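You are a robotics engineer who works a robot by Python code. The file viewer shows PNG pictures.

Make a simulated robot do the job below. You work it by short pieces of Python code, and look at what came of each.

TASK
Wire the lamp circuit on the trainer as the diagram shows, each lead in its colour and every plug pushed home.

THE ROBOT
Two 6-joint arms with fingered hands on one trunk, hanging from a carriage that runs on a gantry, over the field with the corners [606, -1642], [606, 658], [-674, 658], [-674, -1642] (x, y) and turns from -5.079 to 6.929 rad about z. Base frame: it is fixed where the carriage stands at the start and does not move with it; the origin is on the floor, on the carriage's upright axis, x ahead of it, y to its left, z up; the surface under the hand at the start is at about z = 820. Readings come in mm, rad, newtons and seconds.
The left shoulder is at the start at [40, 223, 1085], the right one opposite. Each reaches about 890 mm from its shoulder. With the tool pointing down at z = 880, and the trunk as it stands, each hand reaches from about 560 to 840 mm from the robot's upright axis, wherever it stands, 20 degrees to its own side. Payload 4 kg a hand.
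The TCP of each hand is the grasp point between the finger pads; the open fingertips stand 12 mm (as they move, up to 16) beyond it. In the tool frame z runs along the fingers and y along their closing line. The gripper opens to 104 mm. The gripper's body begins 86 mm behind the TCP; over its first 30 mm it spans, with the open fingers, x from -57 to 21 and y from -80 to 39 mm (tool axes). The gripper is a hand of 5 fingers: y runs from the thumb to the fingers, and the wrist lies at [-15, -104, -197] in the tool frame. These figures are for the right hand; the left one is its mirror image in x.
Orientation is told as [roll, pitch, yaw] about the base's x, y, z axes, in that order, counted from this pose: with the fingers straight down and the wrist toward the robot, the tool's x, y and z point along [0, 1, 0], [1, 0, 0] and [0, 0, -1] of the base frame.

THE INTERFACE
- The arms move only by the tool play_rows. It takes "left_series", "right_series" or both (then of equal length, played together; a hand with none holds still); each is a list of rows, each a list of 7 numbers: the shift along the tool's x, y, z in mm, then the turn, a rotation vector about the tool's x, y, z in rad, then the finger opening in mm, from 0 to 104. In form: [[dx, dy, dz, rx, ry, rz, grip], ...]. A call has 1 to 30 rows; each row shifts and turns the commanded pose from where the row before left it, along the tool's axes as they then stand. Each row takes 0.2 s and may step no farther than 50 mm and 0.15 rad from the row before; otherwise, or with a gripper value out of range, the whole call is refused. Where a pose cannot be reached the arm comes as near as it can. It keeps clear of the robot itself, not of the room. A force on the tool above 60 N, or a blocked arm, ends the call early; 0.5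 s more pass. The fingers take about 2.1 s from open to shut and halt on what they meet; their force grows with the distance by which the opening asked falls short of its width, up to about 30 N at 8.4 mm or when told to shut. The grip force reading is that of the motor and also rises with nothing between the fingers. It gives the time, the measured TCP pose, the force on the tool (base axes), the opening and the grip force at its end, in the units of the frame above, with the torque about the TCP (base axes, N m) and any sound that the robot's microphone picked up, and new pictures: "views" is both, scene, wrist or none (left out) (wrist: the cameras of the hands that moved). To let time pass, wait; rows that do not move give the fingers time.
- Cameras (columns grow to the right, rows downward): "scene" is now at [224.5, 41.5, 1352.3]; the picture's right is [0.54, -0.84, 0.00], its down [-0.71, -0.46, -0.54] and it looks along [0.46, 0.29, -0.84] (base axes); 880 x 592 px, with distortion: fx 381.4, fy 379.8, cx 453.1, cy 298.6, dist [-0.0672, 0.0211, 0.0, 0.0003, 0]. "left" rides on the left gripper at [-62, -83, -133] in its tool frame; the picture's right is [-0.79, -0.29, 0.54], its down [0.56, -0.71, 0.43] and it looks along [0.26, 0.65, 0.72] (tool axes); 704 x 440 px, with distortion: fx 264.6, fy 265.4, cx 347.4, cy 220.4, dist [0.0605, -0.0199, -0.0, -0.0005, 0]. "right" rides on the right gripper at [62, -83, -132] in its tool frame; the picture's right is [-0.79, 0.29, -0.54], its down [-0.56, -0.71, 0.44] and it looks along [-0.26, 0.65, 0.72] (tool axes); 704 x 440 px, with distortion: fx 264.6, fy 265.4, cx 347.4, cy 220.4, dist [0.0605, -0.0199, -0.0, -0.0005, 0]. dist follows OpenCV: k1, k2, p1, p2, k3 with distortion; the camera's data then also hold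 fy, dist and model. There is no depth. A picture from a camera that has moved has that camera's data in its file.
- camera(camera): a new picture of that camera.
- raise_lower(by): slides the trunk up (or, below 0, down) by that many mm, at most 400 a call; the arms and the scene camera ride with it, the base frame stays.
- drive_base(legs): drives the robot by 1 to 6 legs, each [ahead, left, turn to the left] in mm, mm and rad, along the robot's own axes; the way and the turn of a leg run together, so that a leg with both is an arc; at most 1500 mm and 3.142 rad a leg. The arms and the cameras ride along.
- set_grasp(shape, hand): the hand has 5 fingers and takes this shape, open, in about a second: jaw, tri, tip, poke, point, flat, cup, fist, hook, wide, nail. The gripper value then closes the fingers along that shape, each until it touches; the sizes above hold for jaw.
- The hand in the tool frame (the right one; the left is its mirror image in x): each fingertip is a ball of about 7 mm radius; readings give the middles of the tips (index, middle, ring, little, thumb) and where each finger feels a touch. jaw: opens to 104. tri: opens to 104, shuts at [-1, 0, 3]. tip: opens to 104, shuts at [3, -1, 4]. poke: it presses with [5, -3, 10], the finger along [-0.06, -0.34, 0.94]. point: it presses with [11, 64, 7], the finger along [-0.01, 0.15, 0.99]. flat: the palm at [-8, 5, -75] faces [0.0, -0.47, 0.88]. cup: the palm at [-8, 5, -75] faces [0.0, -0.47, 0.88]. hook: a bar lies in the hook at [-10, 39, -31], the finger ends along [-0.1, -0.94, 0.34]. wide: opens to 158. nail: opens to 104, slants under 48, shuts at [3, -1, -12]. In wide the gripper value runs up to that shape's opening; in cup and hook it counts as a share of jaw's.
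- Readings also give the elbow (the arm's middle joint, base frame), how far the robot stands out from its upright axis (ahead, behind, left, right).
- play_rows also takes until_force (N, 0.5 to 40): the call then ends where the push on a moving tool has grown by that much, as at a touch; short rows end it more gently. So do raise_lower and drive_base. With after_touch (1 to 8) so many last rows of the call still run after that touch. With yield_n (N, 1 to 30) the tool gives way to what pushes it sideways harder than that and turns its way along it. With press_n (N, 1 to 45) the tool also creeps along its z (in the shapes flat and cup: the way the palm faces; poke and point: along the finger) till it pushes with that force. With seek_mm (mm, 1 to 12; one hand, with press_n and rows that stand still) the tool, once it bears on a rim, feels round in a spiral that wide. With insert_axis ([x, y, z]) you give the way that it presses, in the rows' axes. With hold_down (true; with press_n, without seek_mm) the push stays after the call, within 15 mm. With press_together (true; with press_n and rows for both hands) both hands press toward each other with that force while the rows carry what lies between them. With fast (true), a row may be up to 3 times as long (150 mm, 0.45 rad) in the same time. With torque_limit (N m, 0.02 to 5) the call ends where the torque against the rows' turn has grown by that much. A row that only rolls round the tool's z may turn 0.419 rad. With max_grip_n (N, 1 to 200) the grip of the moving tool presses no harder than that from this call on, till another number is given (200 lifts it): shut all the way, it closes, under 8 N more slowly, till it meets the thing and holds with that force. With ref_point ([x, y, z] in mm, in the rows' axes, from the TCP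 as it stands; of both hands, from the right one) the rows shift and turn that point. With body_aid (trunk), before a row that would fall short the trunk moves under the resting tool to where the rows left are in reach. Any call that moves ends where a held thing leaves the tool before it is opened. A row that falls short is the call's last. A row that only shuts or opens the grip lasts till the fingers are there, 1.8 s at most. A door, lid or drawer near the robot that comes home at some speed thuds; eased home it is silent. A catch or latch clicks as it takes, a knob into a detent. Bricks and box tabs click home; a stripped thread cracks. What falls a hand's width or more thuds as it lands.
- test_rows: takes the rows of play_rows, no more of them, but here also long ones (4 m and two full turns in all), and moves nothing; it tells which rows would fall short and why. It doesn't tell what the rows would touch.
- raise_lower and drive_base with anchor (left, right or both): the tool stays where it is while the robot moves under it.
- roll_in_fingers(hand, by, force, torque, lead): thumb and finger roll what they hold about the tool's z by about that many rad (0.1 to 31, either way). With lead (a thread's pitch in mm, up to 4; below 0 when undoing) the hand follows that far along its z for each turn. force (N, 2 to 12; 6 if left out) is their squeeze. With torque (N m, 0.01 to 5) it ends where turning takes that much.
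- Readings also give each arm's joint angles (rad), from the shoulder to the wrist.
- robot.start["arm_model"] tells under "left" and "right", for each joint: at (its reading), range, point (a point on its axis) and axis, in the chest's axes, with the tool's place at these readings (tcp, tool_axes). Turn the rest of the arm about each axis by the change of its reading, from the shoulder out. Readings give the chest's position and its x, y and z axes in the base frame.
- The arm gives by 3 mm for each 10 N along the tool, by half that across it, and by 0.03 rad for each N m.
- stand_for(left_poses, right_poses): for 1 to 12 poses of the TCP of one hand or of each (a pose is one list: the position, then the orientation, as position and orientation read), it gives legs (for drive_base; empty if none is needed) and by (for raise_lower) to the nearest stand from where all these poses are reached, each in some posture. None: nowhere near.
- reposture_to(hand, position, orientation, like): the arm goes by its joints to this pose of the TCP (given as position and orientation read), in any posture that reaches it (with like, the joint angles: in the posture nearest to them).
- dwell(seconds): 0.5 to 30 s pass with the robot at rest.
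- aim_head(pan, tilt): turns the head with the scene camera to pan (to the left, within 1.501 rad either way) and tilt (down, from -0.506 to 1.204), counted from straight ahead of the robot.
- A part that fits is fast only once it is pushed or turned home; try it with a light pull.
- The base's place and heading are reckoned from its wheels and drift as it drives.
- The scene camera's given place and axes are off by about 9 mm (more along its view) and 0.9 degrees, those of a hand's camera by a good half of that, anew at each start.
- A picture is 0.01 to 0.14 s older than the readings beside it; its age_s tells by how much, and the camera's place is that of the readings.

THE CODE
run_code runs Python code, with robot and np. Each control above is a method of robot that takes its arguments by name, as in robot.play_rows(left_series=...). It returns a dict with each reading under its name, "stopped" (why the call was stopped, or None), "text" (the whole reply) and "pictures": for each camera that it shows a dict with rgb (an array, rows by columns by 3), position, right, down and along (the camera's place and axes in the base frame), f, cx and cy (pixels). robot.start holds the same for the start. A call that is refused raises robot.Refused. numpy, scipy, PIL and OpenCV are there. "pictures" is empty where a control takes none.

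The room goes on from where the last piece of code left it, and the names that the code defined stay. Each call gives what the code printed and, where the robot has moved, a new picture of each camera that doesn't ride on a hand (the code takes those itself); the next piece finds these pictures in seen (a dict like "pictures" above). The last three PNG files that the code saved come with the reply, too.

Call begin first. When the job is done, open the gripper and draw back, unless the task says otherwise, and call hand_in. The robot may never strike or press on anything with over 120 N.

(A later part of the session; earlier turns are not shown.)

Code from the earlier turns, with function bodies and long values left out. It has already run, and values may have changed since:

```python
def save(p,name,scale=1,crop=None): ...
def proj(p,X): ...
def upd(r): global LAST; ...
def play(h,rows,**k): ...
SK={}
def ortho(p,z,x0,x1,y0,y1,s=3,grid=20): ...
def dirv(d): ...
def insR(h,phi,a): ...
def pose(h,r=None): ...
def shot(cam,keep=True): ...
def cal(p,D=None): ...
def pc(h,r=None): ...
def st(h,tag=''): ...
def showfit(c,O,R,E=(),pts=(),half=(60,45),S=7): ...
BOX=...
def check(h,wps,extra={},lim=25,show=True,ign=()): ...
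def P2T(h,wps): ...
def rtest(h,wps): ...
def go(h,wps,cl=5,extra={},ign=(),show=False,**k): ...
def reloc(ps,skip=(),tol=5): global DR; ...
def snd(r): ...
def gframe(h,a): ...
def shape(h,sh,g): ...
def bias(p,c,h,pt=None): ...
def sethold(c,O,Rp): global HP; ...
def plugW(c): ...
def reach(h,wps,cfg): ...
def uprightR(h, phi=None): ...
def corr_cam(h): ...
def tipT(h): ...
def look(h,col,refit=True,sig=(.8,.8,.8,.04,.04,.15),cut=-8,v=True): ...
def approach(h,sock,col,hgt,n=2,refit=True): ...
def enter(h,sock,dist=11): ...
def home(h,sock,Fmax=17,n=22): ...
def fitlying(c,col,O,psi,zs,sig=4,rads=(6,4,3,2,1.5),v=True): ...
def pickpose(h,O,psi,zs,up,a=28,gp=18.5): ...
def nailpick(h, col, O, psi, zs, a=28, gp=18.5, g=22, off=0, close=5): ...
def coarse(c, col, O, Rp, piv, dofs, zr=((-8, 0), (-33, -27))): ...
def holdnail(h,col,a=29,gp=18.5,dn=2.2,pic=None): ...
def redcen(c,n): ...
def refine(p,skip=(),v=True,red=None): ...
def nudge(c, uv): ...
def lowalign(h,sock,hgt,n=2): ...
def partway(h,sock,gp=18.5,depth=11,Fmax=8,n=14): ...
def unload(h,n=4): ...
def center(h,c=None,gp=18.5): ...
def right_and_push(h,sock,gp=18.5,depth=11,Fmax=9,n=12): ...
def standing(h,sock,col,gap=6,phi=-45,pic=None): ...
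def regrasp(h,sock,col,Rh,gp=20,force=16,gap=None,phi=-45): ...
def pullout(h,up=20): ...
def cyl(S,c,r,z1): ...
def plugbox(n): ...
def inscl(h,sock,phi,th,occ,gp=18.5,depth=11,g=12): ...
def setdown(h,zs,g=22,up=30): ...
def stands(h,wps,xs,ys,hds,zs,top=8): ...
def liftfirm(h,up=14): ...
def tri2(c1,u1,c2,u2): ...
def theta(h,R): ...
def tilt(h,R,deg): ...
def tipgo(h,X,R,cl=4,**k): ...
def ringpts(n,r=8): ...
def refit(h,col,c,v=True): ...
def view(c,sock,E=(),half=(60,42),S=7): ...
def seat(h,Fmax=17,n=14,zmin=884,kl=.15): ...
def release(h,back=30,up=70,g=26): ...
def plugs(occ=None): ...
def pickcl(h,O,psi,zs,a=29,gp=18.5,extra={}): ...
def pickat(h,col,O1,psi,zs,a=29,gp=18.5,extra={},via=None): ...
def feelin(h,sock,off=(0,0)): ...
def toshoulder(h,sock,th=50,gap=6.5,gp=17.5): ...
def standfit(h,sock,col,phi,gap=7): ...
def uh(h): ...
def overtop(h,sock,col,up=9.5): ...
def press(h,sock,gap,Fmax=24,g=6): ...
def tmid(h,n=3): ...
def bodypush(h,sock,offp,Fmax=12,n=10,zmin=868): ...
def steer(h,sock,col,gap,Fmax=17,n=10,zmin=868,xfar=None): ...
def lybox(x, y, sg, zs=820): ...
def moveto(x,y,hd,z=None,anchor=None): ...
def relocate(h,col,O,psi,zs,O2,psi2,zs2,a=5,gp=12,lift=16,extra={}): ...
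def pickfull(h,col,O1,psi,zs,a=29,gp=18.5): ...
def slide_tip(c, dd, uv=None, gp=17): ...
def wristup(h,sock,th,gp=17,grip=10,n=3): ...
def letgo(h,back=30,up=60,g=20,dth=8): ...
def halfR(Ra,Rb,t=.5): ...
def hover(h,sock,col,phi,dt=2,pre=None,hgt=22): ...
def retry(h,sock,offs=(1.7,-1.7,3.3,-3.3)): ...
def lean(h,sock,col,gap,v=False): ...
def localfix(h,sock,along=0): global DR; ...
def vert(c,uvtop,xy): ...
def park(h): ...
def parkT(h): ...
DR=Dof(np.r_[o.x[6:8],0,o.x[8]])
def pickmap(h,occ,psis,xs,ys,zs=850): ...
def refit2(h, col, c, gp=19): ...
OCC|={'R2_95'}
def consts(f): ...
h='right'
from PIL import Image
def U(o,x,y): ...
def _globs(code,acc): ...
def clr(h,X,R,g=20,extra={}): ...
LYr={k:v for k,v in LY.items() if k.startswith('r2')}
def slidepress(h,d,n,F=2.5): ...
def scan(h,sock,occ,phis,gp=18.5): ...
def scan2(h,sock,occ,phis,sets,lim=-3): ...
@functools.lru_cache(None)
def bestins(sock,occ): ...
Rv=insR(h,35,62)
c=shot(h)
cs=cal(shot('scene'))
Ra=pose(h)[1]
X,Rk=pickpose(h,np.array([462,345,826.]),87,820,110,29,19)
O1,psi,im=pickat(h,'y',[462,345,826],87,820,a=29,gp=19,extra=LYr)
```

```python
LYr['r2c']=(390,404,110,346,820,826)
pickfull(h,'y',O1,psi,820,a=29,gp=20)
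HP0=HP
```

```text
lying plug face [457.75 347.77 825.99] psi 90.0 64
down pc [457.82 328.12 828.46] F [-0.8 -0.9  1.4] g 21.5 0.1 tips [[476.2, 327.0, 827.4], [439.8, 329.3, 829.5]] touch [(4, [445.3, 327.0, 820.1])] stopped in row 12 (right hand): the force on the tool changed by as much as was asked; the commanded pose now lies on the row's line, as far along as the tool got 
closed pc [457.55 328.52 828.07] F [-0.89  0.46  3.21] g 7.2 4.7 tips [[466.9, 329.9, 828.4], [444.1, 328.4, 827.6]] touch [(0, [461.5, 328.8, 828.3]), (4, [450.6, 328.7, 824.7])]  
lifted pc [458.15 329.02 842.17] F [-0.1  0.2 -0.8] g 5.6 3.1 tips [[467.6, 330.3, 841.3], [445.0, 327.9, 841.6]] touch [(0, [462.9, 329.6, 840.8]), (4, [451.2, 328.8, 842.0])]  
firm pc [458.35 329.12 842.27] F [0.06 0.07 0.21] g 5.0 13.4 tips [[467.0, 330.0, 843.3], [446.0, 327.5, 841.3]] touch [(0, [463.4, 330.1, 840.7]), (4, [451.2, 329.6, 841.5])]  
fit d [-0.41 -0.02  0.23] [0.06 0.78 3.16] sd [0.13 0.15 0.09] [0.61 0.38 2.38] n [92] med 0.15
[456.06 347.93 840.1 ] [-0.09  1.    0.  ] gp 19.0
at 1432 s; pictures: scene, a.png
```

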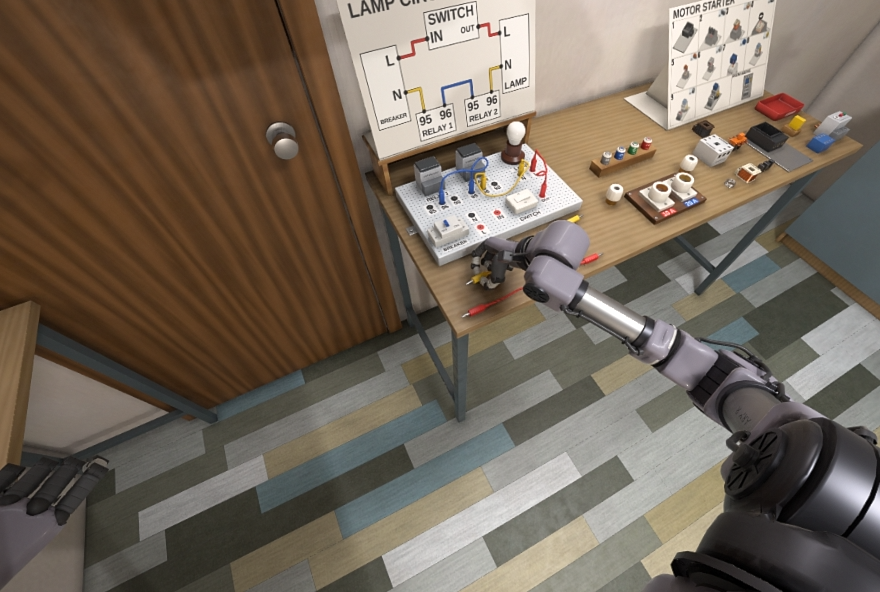

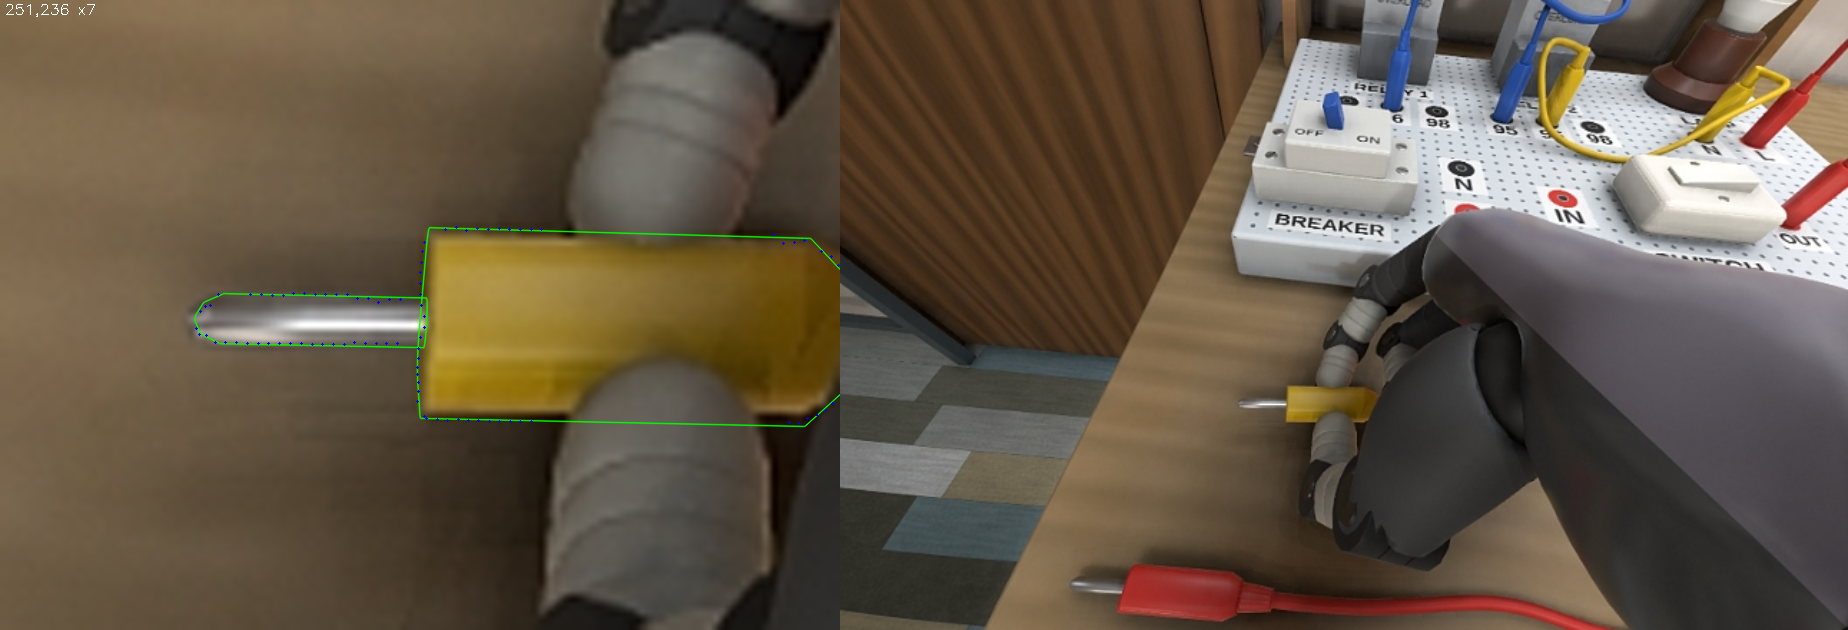

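```python
Ra=pose(h)[1]; Ru=tilt(h,uprightR(h,15),8)
wp=[(np.array([460,315,890.]),Ra),(np.array([466,285,960.]),halfR(Ra,Ru,.35)),(np.array([474,255,1040.]),halfR(Ra,Ru,.75)),(np.array([478,245,1120.]),Ru)]
print(check(h,P2T(h,wp),extra=plugs())); print(rtest(h,P2T(h,wp)))
```

```text
ok  m0.51 e0.000 sv0.28 [-0.1  0.9  2.   0.7 -1.   1.1] {}
ok  m0.40 e0.000 sv0.22 [ 0.1  0.8  2.1  0.4 -1.5  0.8] {}
ok  m0.30 e0.000 sv0.23 [ 0.3  0.5  2.1 -0.2 -1.7  0.1] {}
ok  m0.32 e0.000 sv0.33 [ 0.5  0.4  2.1 -0.5 -1.6 -0.3] {}
(np.True_, np.float64(33.9765728423865))
(True, 'every row is in reach')
at 1432 s; pictures: scene
```

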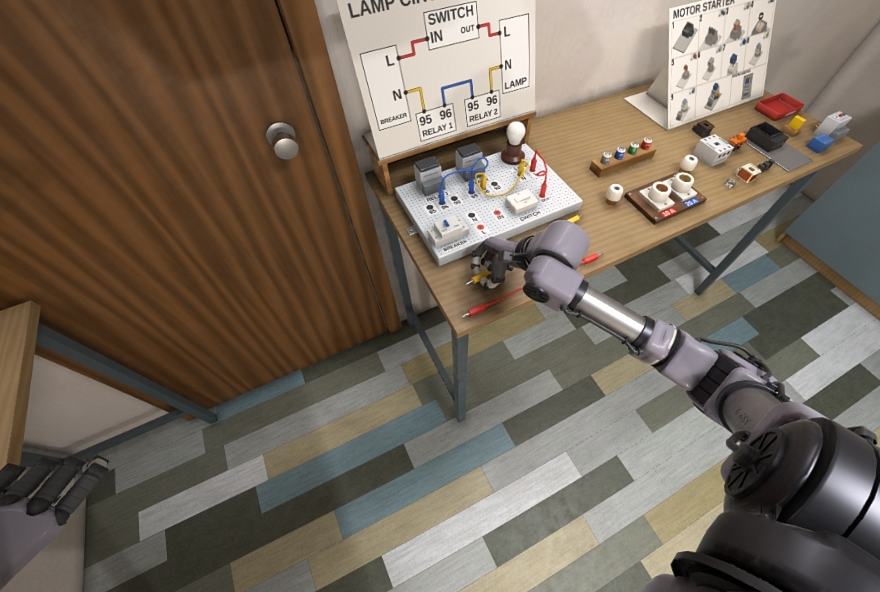

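```python
go(h,P2T(h,wp),cl=8,extra=plugs(),step=8,astep=.05)
upd(robot.dwell(seconds=2.5)); st(h)
c=cal(shot(h)); cs=cal(shot('scene'))
save(c,'r.png',scale=1.8); save(cs,'s.png',scale=4,crop=(400,140,620,320))
```

```text
pc [ 477.11  245.78 1118.29] F [ 0.07 -0.05 -0.26] g 5.7 12.8 tips [[485.1, 249.2, 1118.4], [464.4, 242.3, 1117.1]] touch [(0, [482.2, 246.3, 1116.9]), (4, [470.0, 242.7, 1115.4])]
at 1444 s; pictures: scene, r.png, s.png
```

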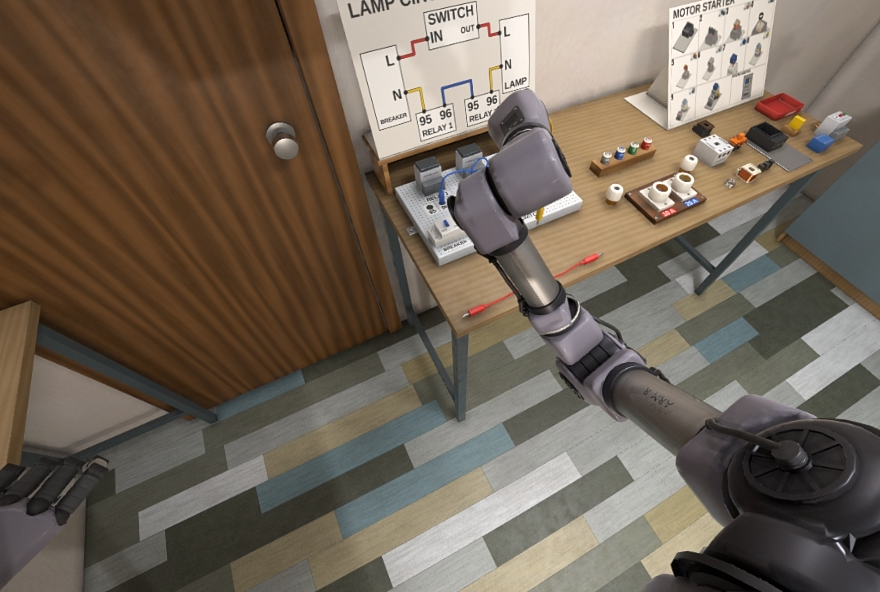

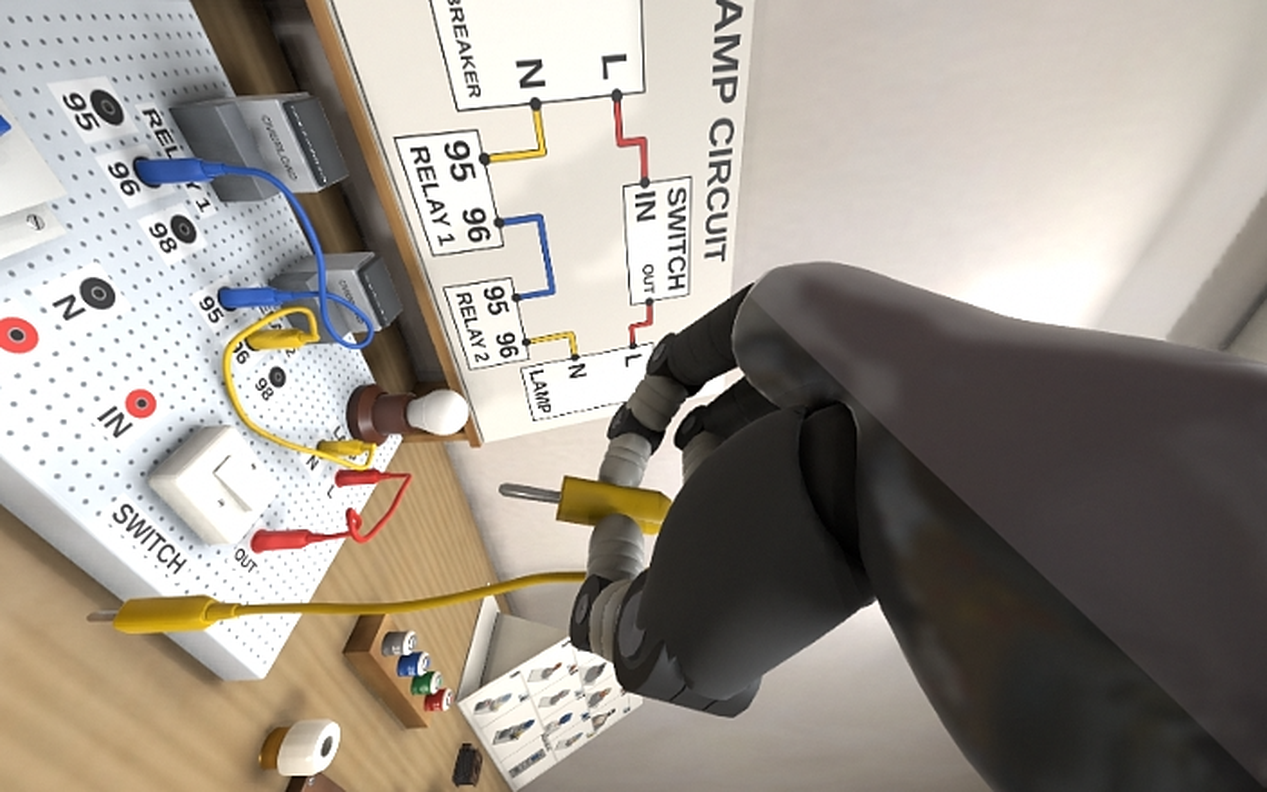

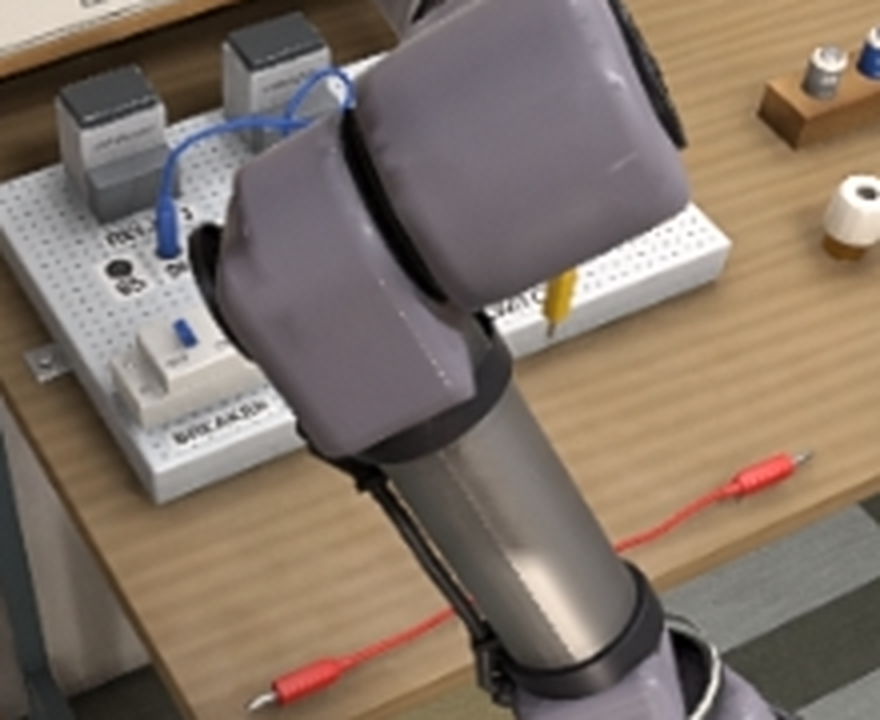

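```python
tp,err=tri2(c,np.array([88,618])/1.8-.2,cs,np.array([400+550/4,140+337/4])-.4)
print(tp,err,tp-pc(h))
cr=refine(shot(h),OCC)
refit2(h,'y',cr,19)
O_,Rp_=plugW(cr)[:2]
Image.fromarray(showfit(cr,O_,Rp_)).save('f.png')
print(O_,Rp_[:,2], theta(h,uprightR(h,25)), theta(h,pose(h)[1]), uh(h))
```

```text
[485.34 178.55 897.33] 1.095608762559138 [   8.23  -67.23 -220.96]
right 5 sockets; shift [-0.03 -0.56 -0.1 ] [ 0.3 -0.5  2. ] err 0.11
fit d [ 0.35 -0.    0.34] [ -4.74   2.26 -30.03] sd [0.09 0.05 0.15] [1.76 0.83 1.06] n [101] med 0.09
pivot since pick -9.2 (minus: toward the hand)
[ 477.4   249.28 1101.99] [-0.01  0.31 -0.95] 19.9023488237283 36.68142330815082 [0.96 0.26 0.  ]
at 1444 s; pictures: f.png
```

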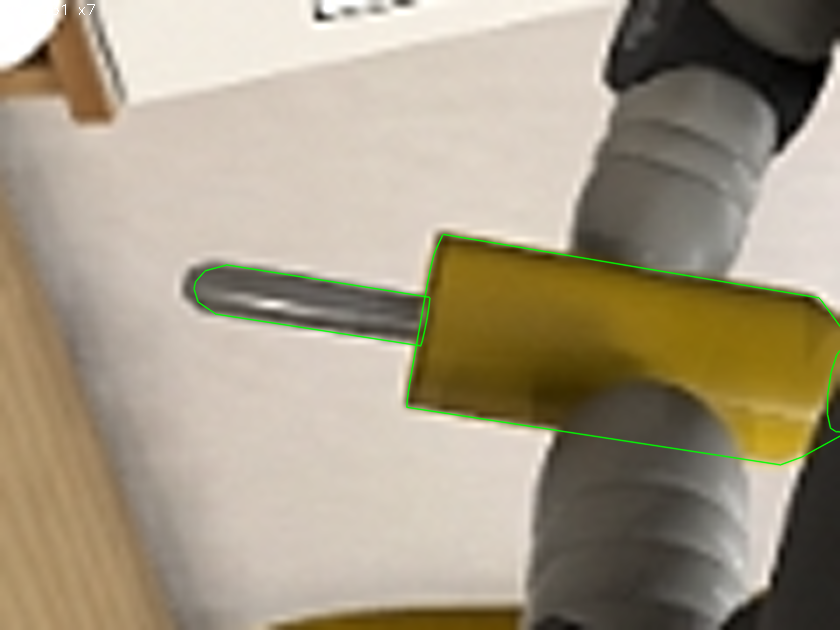

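```python
off=tp-pc(h); Rh=Ru
Tt=np.array([568,195,850.])
go(h,P2T(h,[(Tt-off+[0,0,47],Rh)]),cl=8,extra=plugs(),step=5,astep=.05)
upd(robot.dwell(seconds=2))
go(h,P2T(h,[(Tt-off+[0,0,6],Rh)]),cl=8,extra=plugs(),step=5,astep=.05)
upd(robot.dwell(seconds=2)); st(h)
c=refine(shot(h),OCC); cs=cal(shot('scene'))
save(c,'r.png',scale=1.8); save(cs,'s.png',scale=4,crop=(400,140,620,320))
print(proj(c,Tt+[0,0,6])*1.8)
```

```text
pc [ 559.46  261.57 1076.38] F [ 0.15 -0.04 -0.31] g 5.4 13.3 tips [[567.5, 264.9, 1076.4], [547.7, 257.7, 1075.5]] touch [(0, [563.4, 261.8, 1076.2]), (4, [552.6, 260.4, 1076.3])]  
right 5 sockets; shift [-0.11 -1.2   0.01] [-0.4 -0.7  2.9] err 0.18
[[ 96.58 616.22]]
at 1454 s; pictures: scene, r.png, s.png
```

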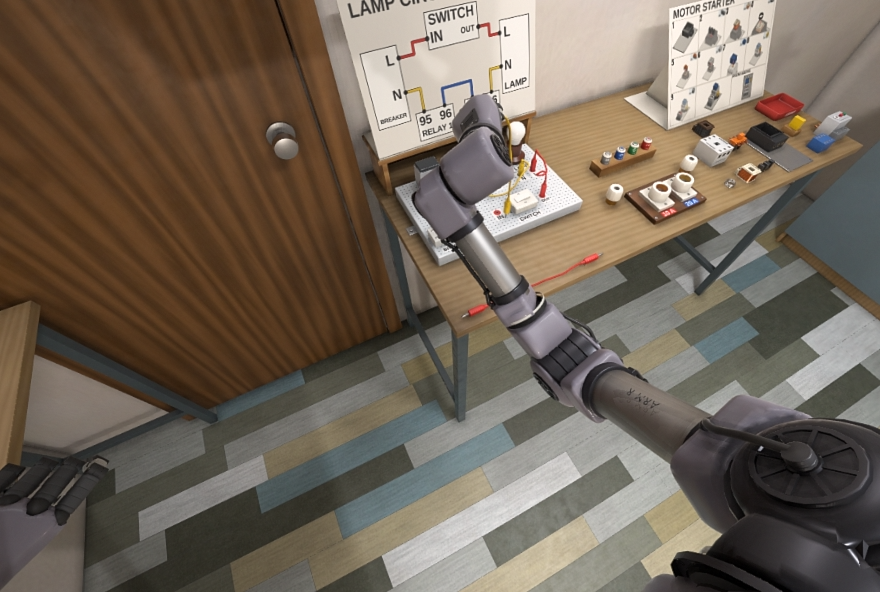

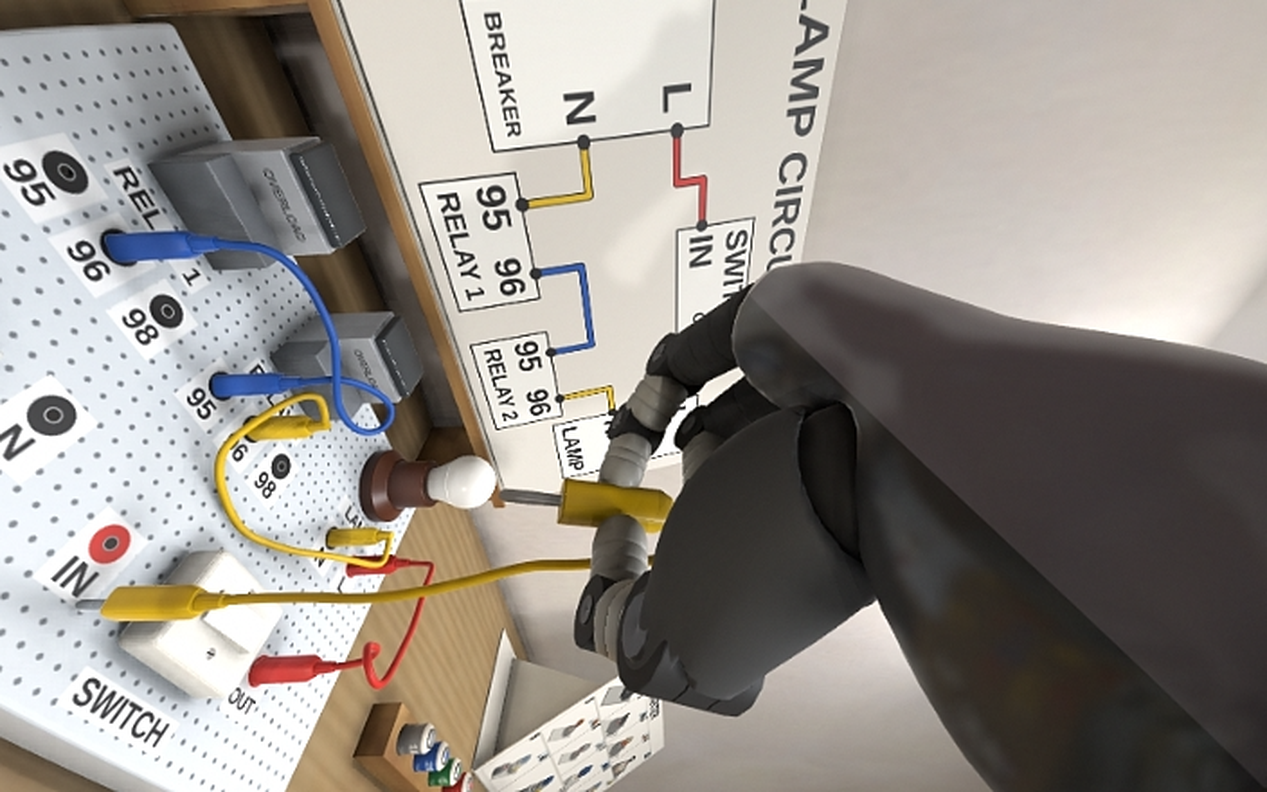

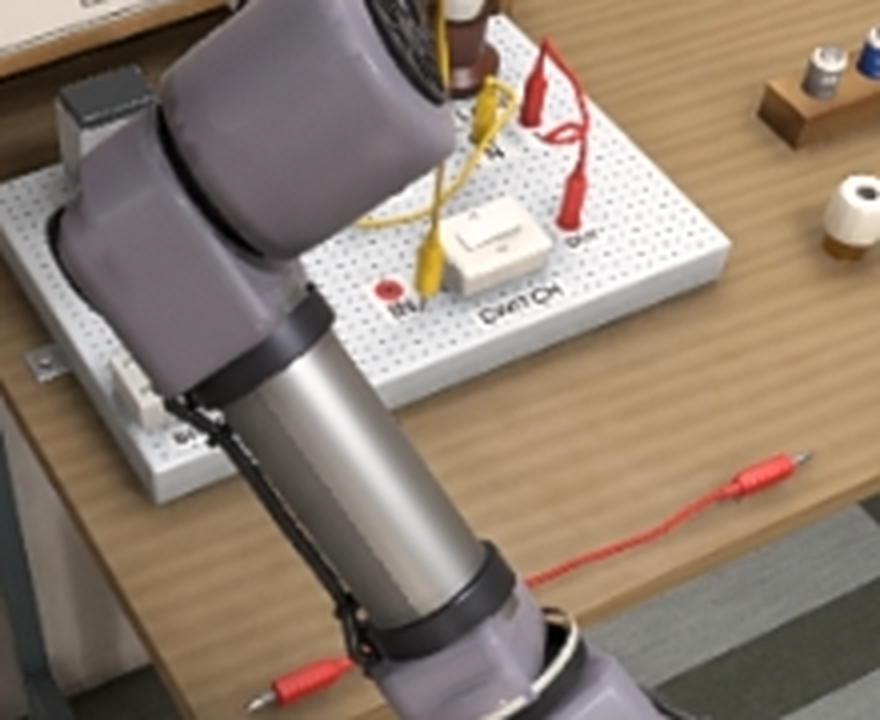

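```python
tp,err=tri2(c,np.array([77,605])/1.8-.2,cs,np.array([400+424/4,140+311/4])-.4); print(tp,err)
off=tp-pc(h)
d=dirv(58)
P0=np.array([568,196,850.])-off
wp=[(P0+[0,0,2],Rh),(P0+[0,0,-3],Rh),(P0+22*d+[0,0,-12],Rh),(P0+55*d+[0,0,-45],Rh)]
go(h,P2T(h,wp),cl=8,extra=plugs(),step=4,astep=.05)
upd(robot.dwell(seconds=1)); st(h)
c=refine(shot(h),OCC); cs=cal(shot('scene'))
save(c,'r.png',scale=1.8); save(cs,'s.png',scale=4,crop=(400,140,620,320))
```

```text
[572.44 196.57 845.57] 1.477472874830669
 pc [ 584.25  306.4  1036.1 ] F [ 0.13 -0.07 -0.04] g 5.3 13.5 tips [[592.3, 309.8, 1036.2], [572.5, 302.5, 1035.1]] touch [(0, [588.8, 308.0, 1036.5]), (4, [577.2, 304.8, 1035.0])]  
right 5 sockets; shift [ 0.23 -1.32 -0.72] [-0.5  0.4  3.2] err 0.1
at 1461 s; pictures: scene, r.png, s.png
```

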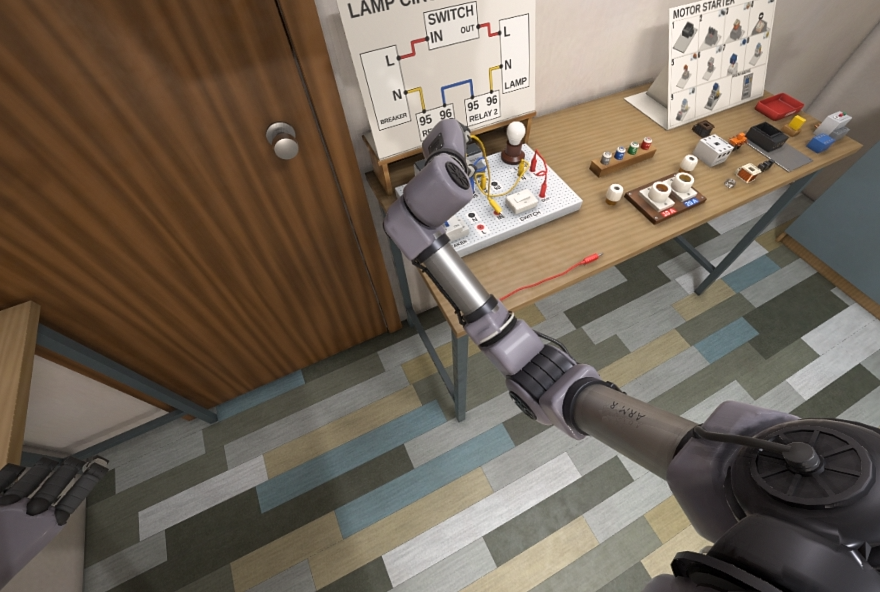

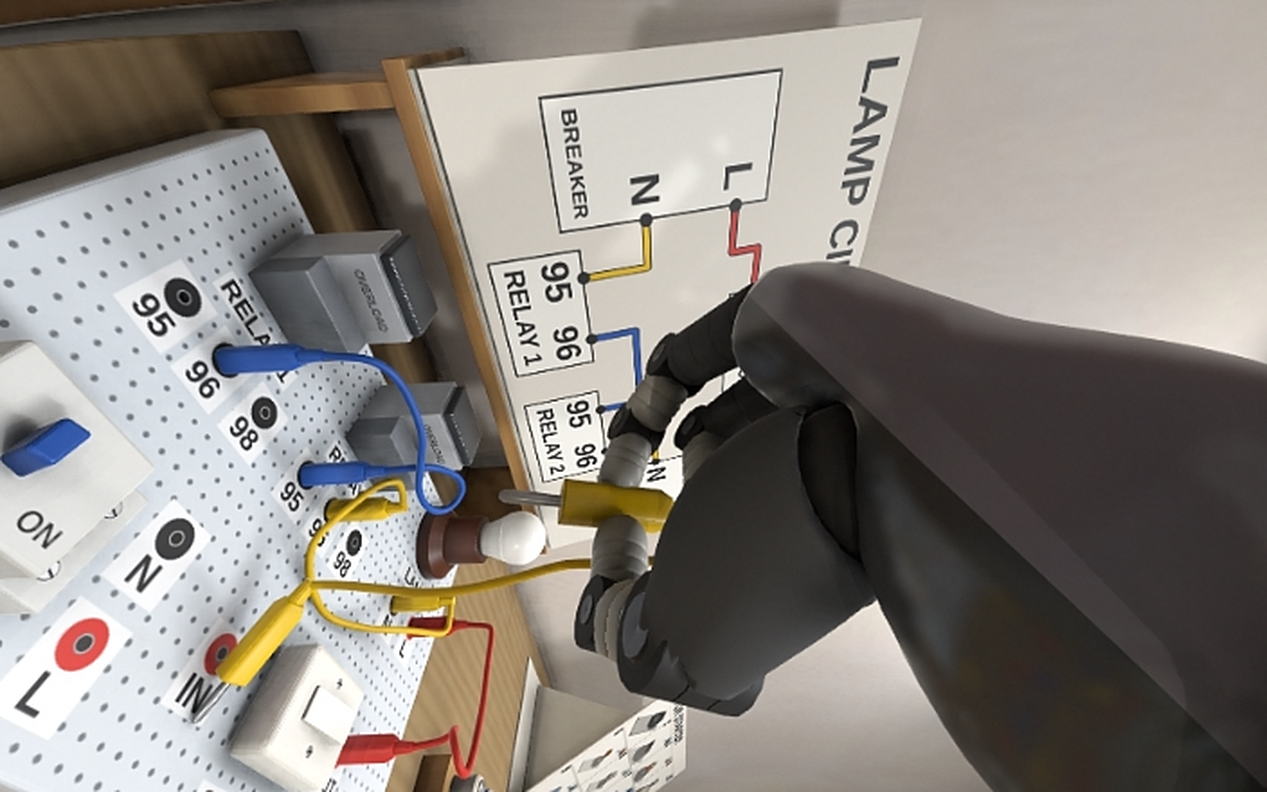

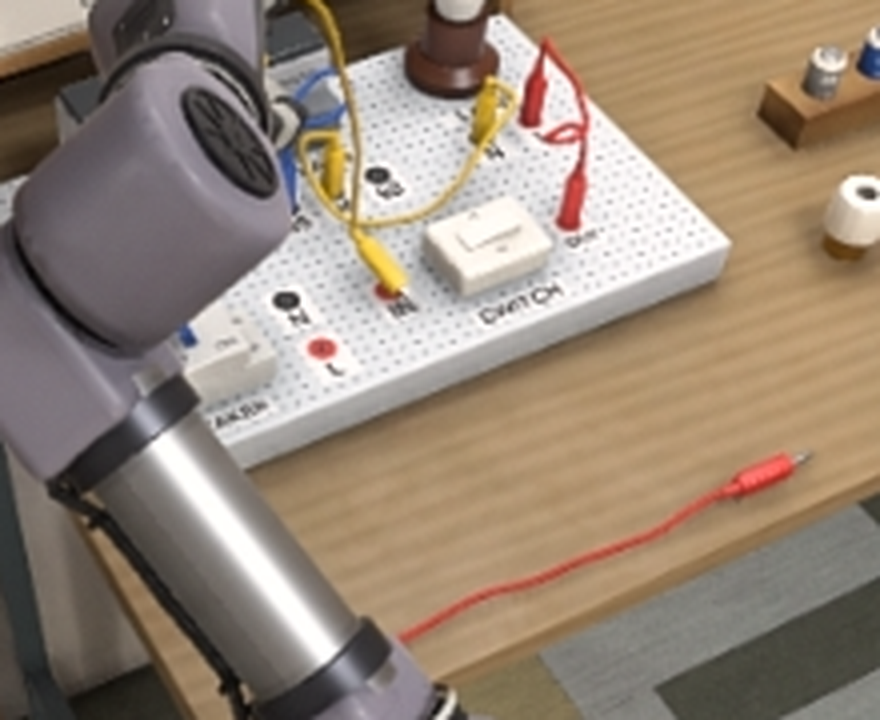

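```python
wp=[(P0+78*dirv(62)+[0,0,-80],Rh),(P0+90*dirv(60)+[0,0,-105],Rh)]
go(h,P2T(h,wp),cl=8,extra=plugs(),step=4,astep=.05,show=True)
upd(robot.dwell(seconds=1)); st(h)
c=refine(shot(h),OCC); cs=cal(shot('scene'))
save(c,'r.png',scale=1.8); save(cs,'s.png',scale=4,crop=(400,140,620,320))
Image.fromarray(ortho(c,856,540,720,160,380,s=4)).save('o.png')
```

```text
ok  m0.51 e0.000 sv0.44 [ 0.6  0.1  1.5 -0.8 -1.1 -0. ] {}
ok  m0.50 e0.000 sv0.42 [ 0.6  0.1  1.4 -0.9 -1.1  0. ] {}
 pc [598.93 338.18 976.01] F [ 0.02 -0.12 -0.01] g 4.7 12.6 tips [[607.0, 341.5, 976.1], [587.2, 334.3, 975.1]] touch [(0, [603.2, 338.8, 976.3]), (4, [592.8, 336.2, 975.3])]  
right 4 sockets; shift [-1.29 -1.65  1.11] [ 1.1 -0.2  3.1] err 0.11
at 1466 s; pictures: scene, r.png, s.png, o.png
```

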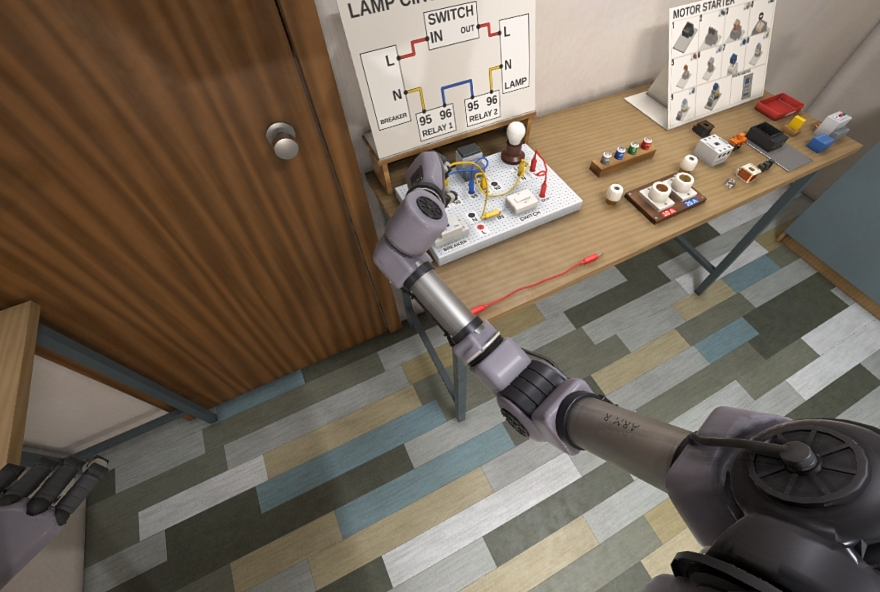

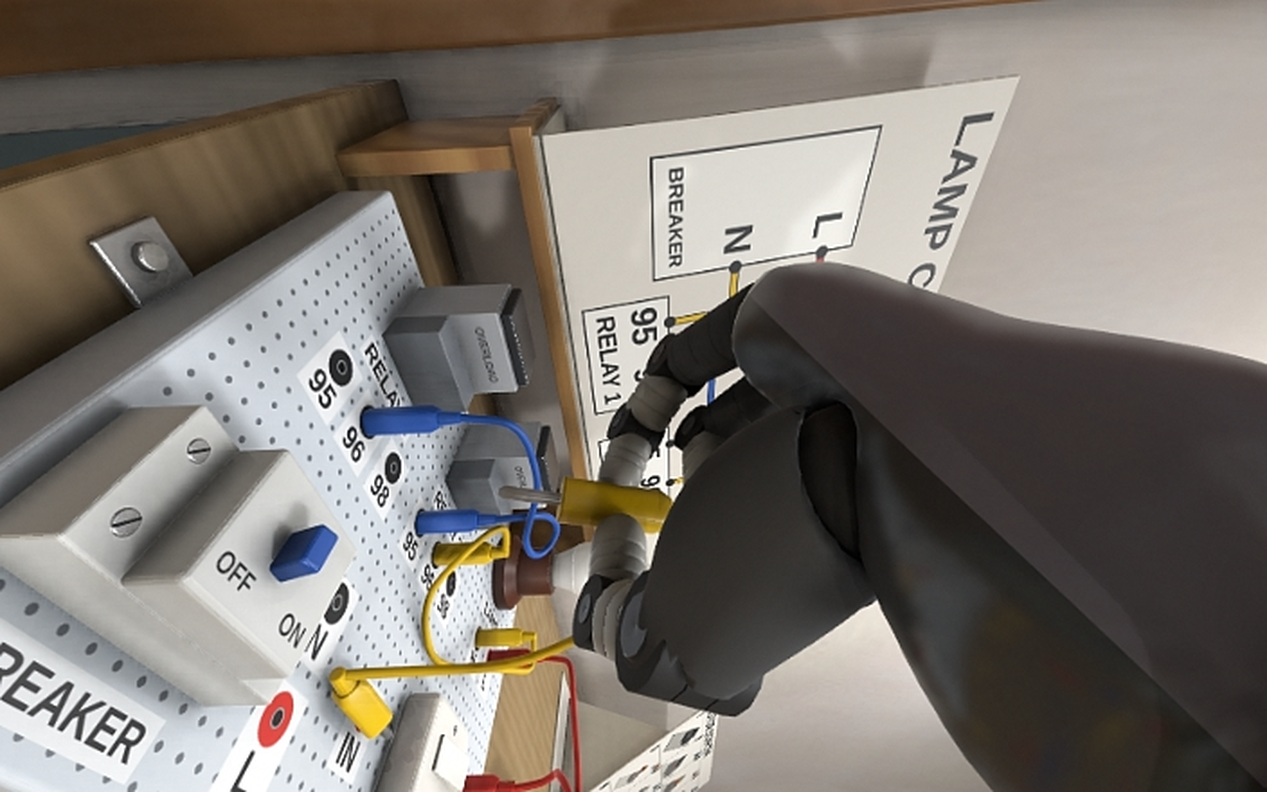

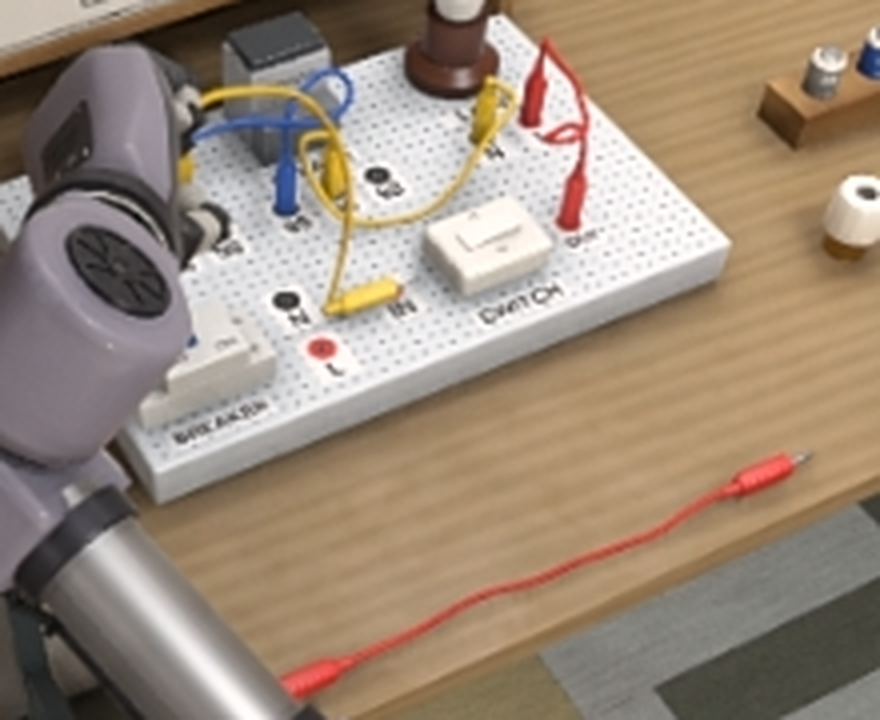

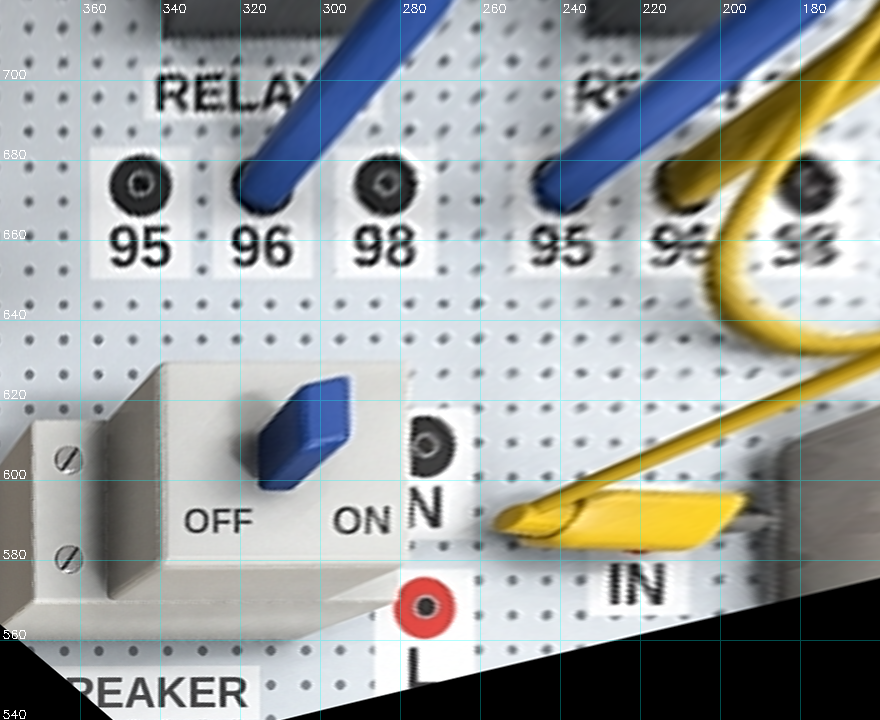

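```python
Rt=tilt(h,uprightR(h,25),11)
go(h,P2T(h,[(np.array([676,345,945.]),Rt)]),cl=5,extra=plugs(),step=6,astep=.05,show=True)
upd(robot.dwell(seconds=1)); st(h)
c=refine(shot(h),OCC); cs=cal(shot('scene'))
refit2(h,'y',c,19)
O_,Rp_=plugW(c)[:2]
print(O_,Rp_[:,2], theta(h,uprightR(h,25)), theta(h,pose(h)[1]))
Image.fromarray(showfit(c,O_,Rp_)).save('f.png')
save(c,'r.png',scale=1.8); save(cs,'s.png',scale=4,crop=(400,140,620,320))
```

```text
ok  m0.51 e0.000 sv0.30 [ 0.7  0.1  1.  -0.9 -0.8  0.1] {'bluearch': 15}
 pc [677.46 346.33 944.14] F [-0.24  0.46 -0.13] g 4.0 13.9 tips [[685.7, 349.7, 943.9], [667.0, 339.8, 945.5]] touch [(0, [682.3, 347.1, 942.7]), (4, [671.8, 342.1, 945.1])]  
right 2 sockets; shift [ 0.43 -2.02 -0.4 ] [-0.8  0.2  0.8] err 0.15
fit d [-0.13  0.   -0.71] [ 8.68 -1.99 -1.01] sd [0.08 0.05 0.15] [1.68 0.32 1.65] n [91] med 0.13
pivot since pick -3.1 (minus: toward the hand)
[677.86 344.94 926.47] [-0.07  0.07 -1.  ] 25.763009062153415 30.95716663718171
at 1470 s; pictures: scene, f.png, r.png, s.png
```

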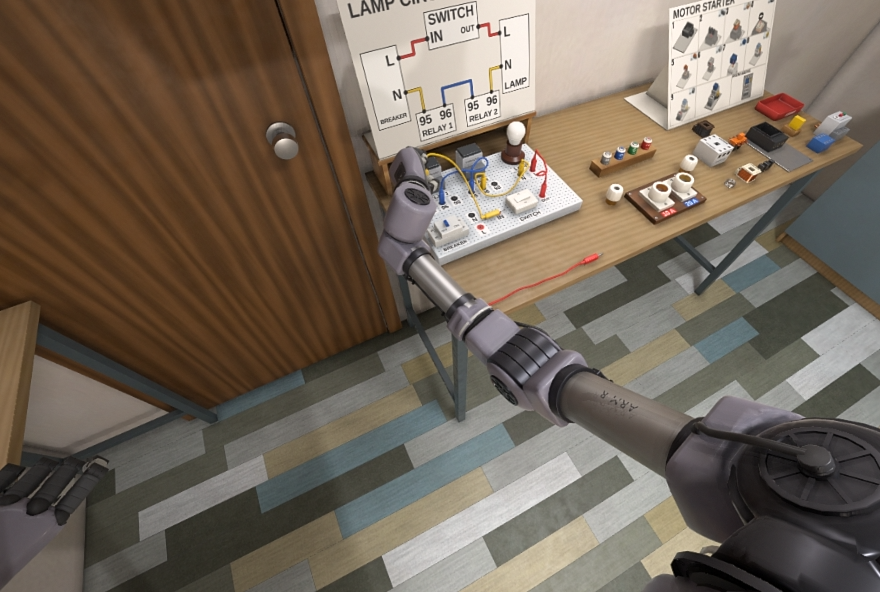

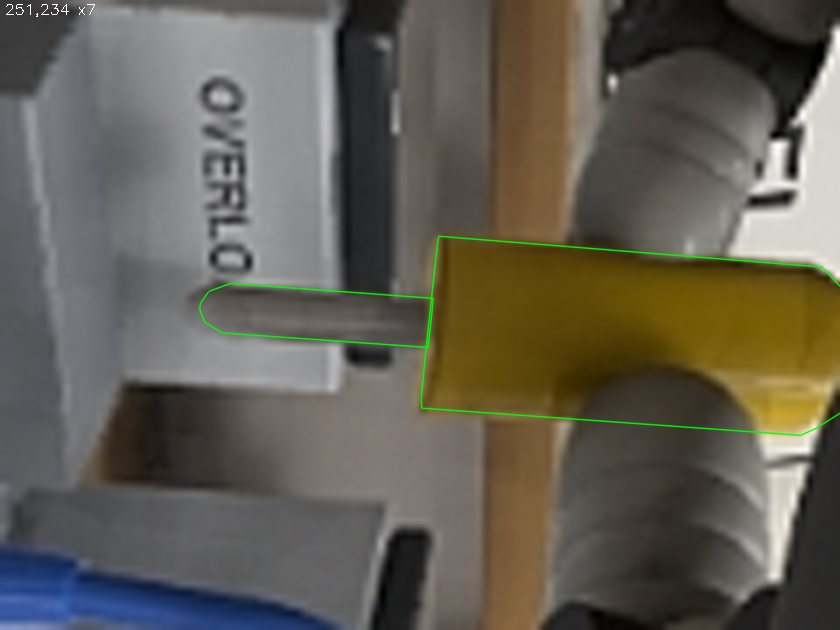

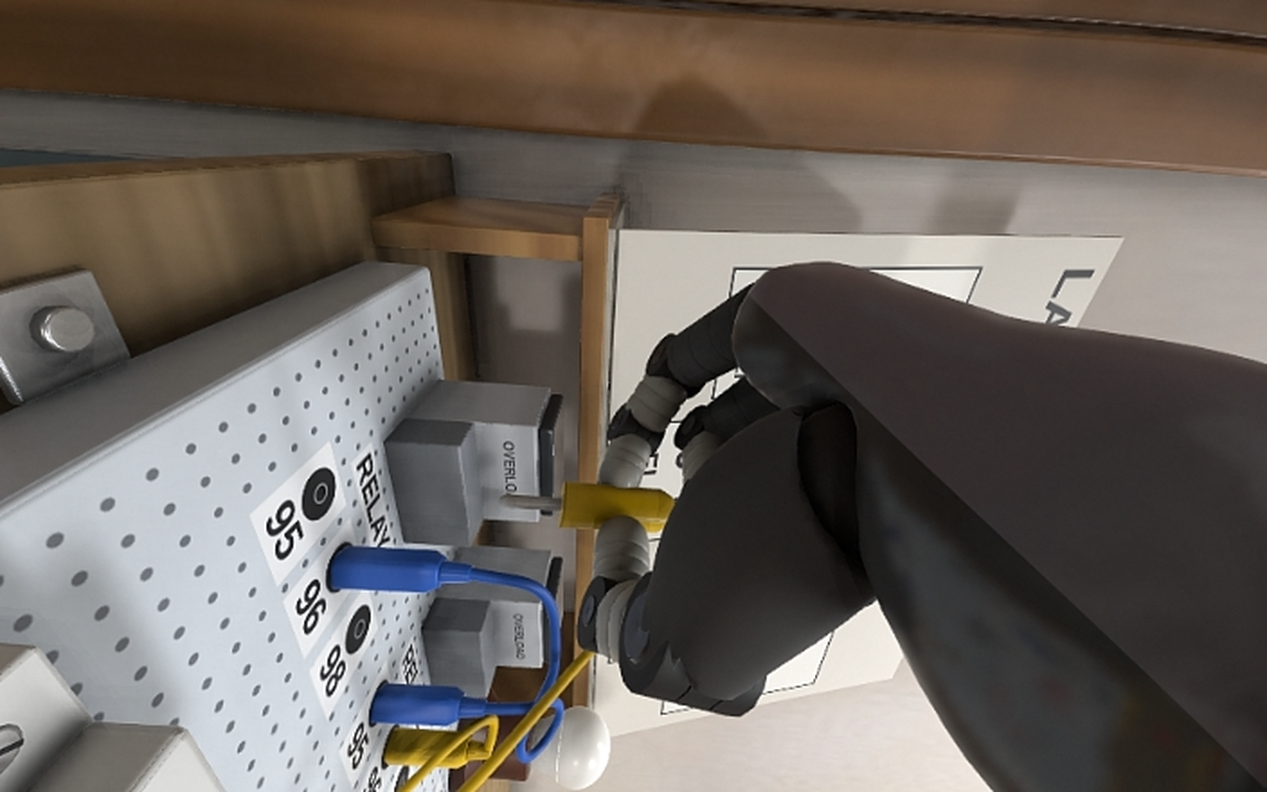

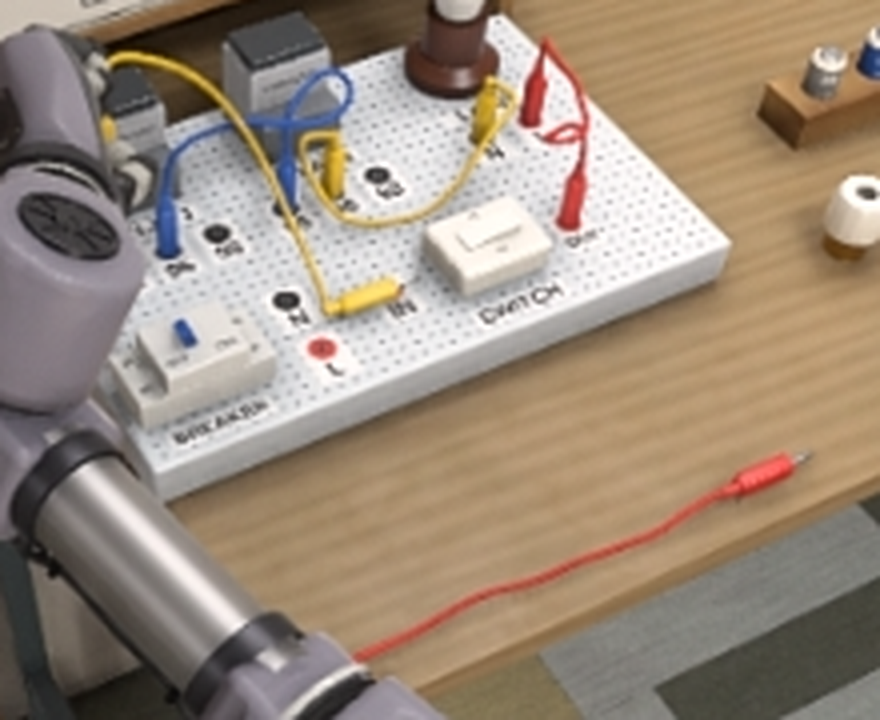

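```python
BOX['bluearch']=(670,740,200,312,850,925)
r_=hover(h,'R1_95','y',24,dt=4.5,pre=None,hgt=22)
c=refine(shot(h),OCC)
refit2(h,'y',c,19)
O_,Rp_=plugW(c)[:2]
tip=O_+18*Rp_[:,2]
print(O_,Rp_[:,2],tip-SK['R1_95'], theta(h,uprightR(h,24)),proj(c,tip))
Image.fromarray(showfit(c,O_,Rp_)).save('f.png')
```

```text
ok  m0.56 e0.000 sv0.25 [ 0.7  0.2  0.8 -1.1 -0.7  0.3] {'bluearch': 15, 'pR1_96': 16}
right 2 sockets; shift [-0.07 -1.25  0.07] [ 1.2 -0.3  1. ] err 0.03
tip-socket [-0.74  0.08 22.84] axis [-0.04  0.07 -1.  ] theta 30.4 tip px [[279.16 277.26]] face px [[311.99 279.61]]
right 2 sockets; shift [-0.07 -1.24  0.08] [ 1.2 -0.3  1. ] err 0.03
fit d [-0.03 -0.    0.51] [ 0.26 -0.04  2.58] sd [0.08 0.05 0.13] [1.34 0.29 1.32] n [97] med 0.15
pivot since pick -5.3 (minus: toward the hand)
[680.76 339.48 890.45] [-0.06  0.11 -0.99] [-1.6   1.32 22.29] 23.524838041092245 [[277.6  276.51]]
at 1472 s; pictures: scene, a.png, b.png, f.png
```

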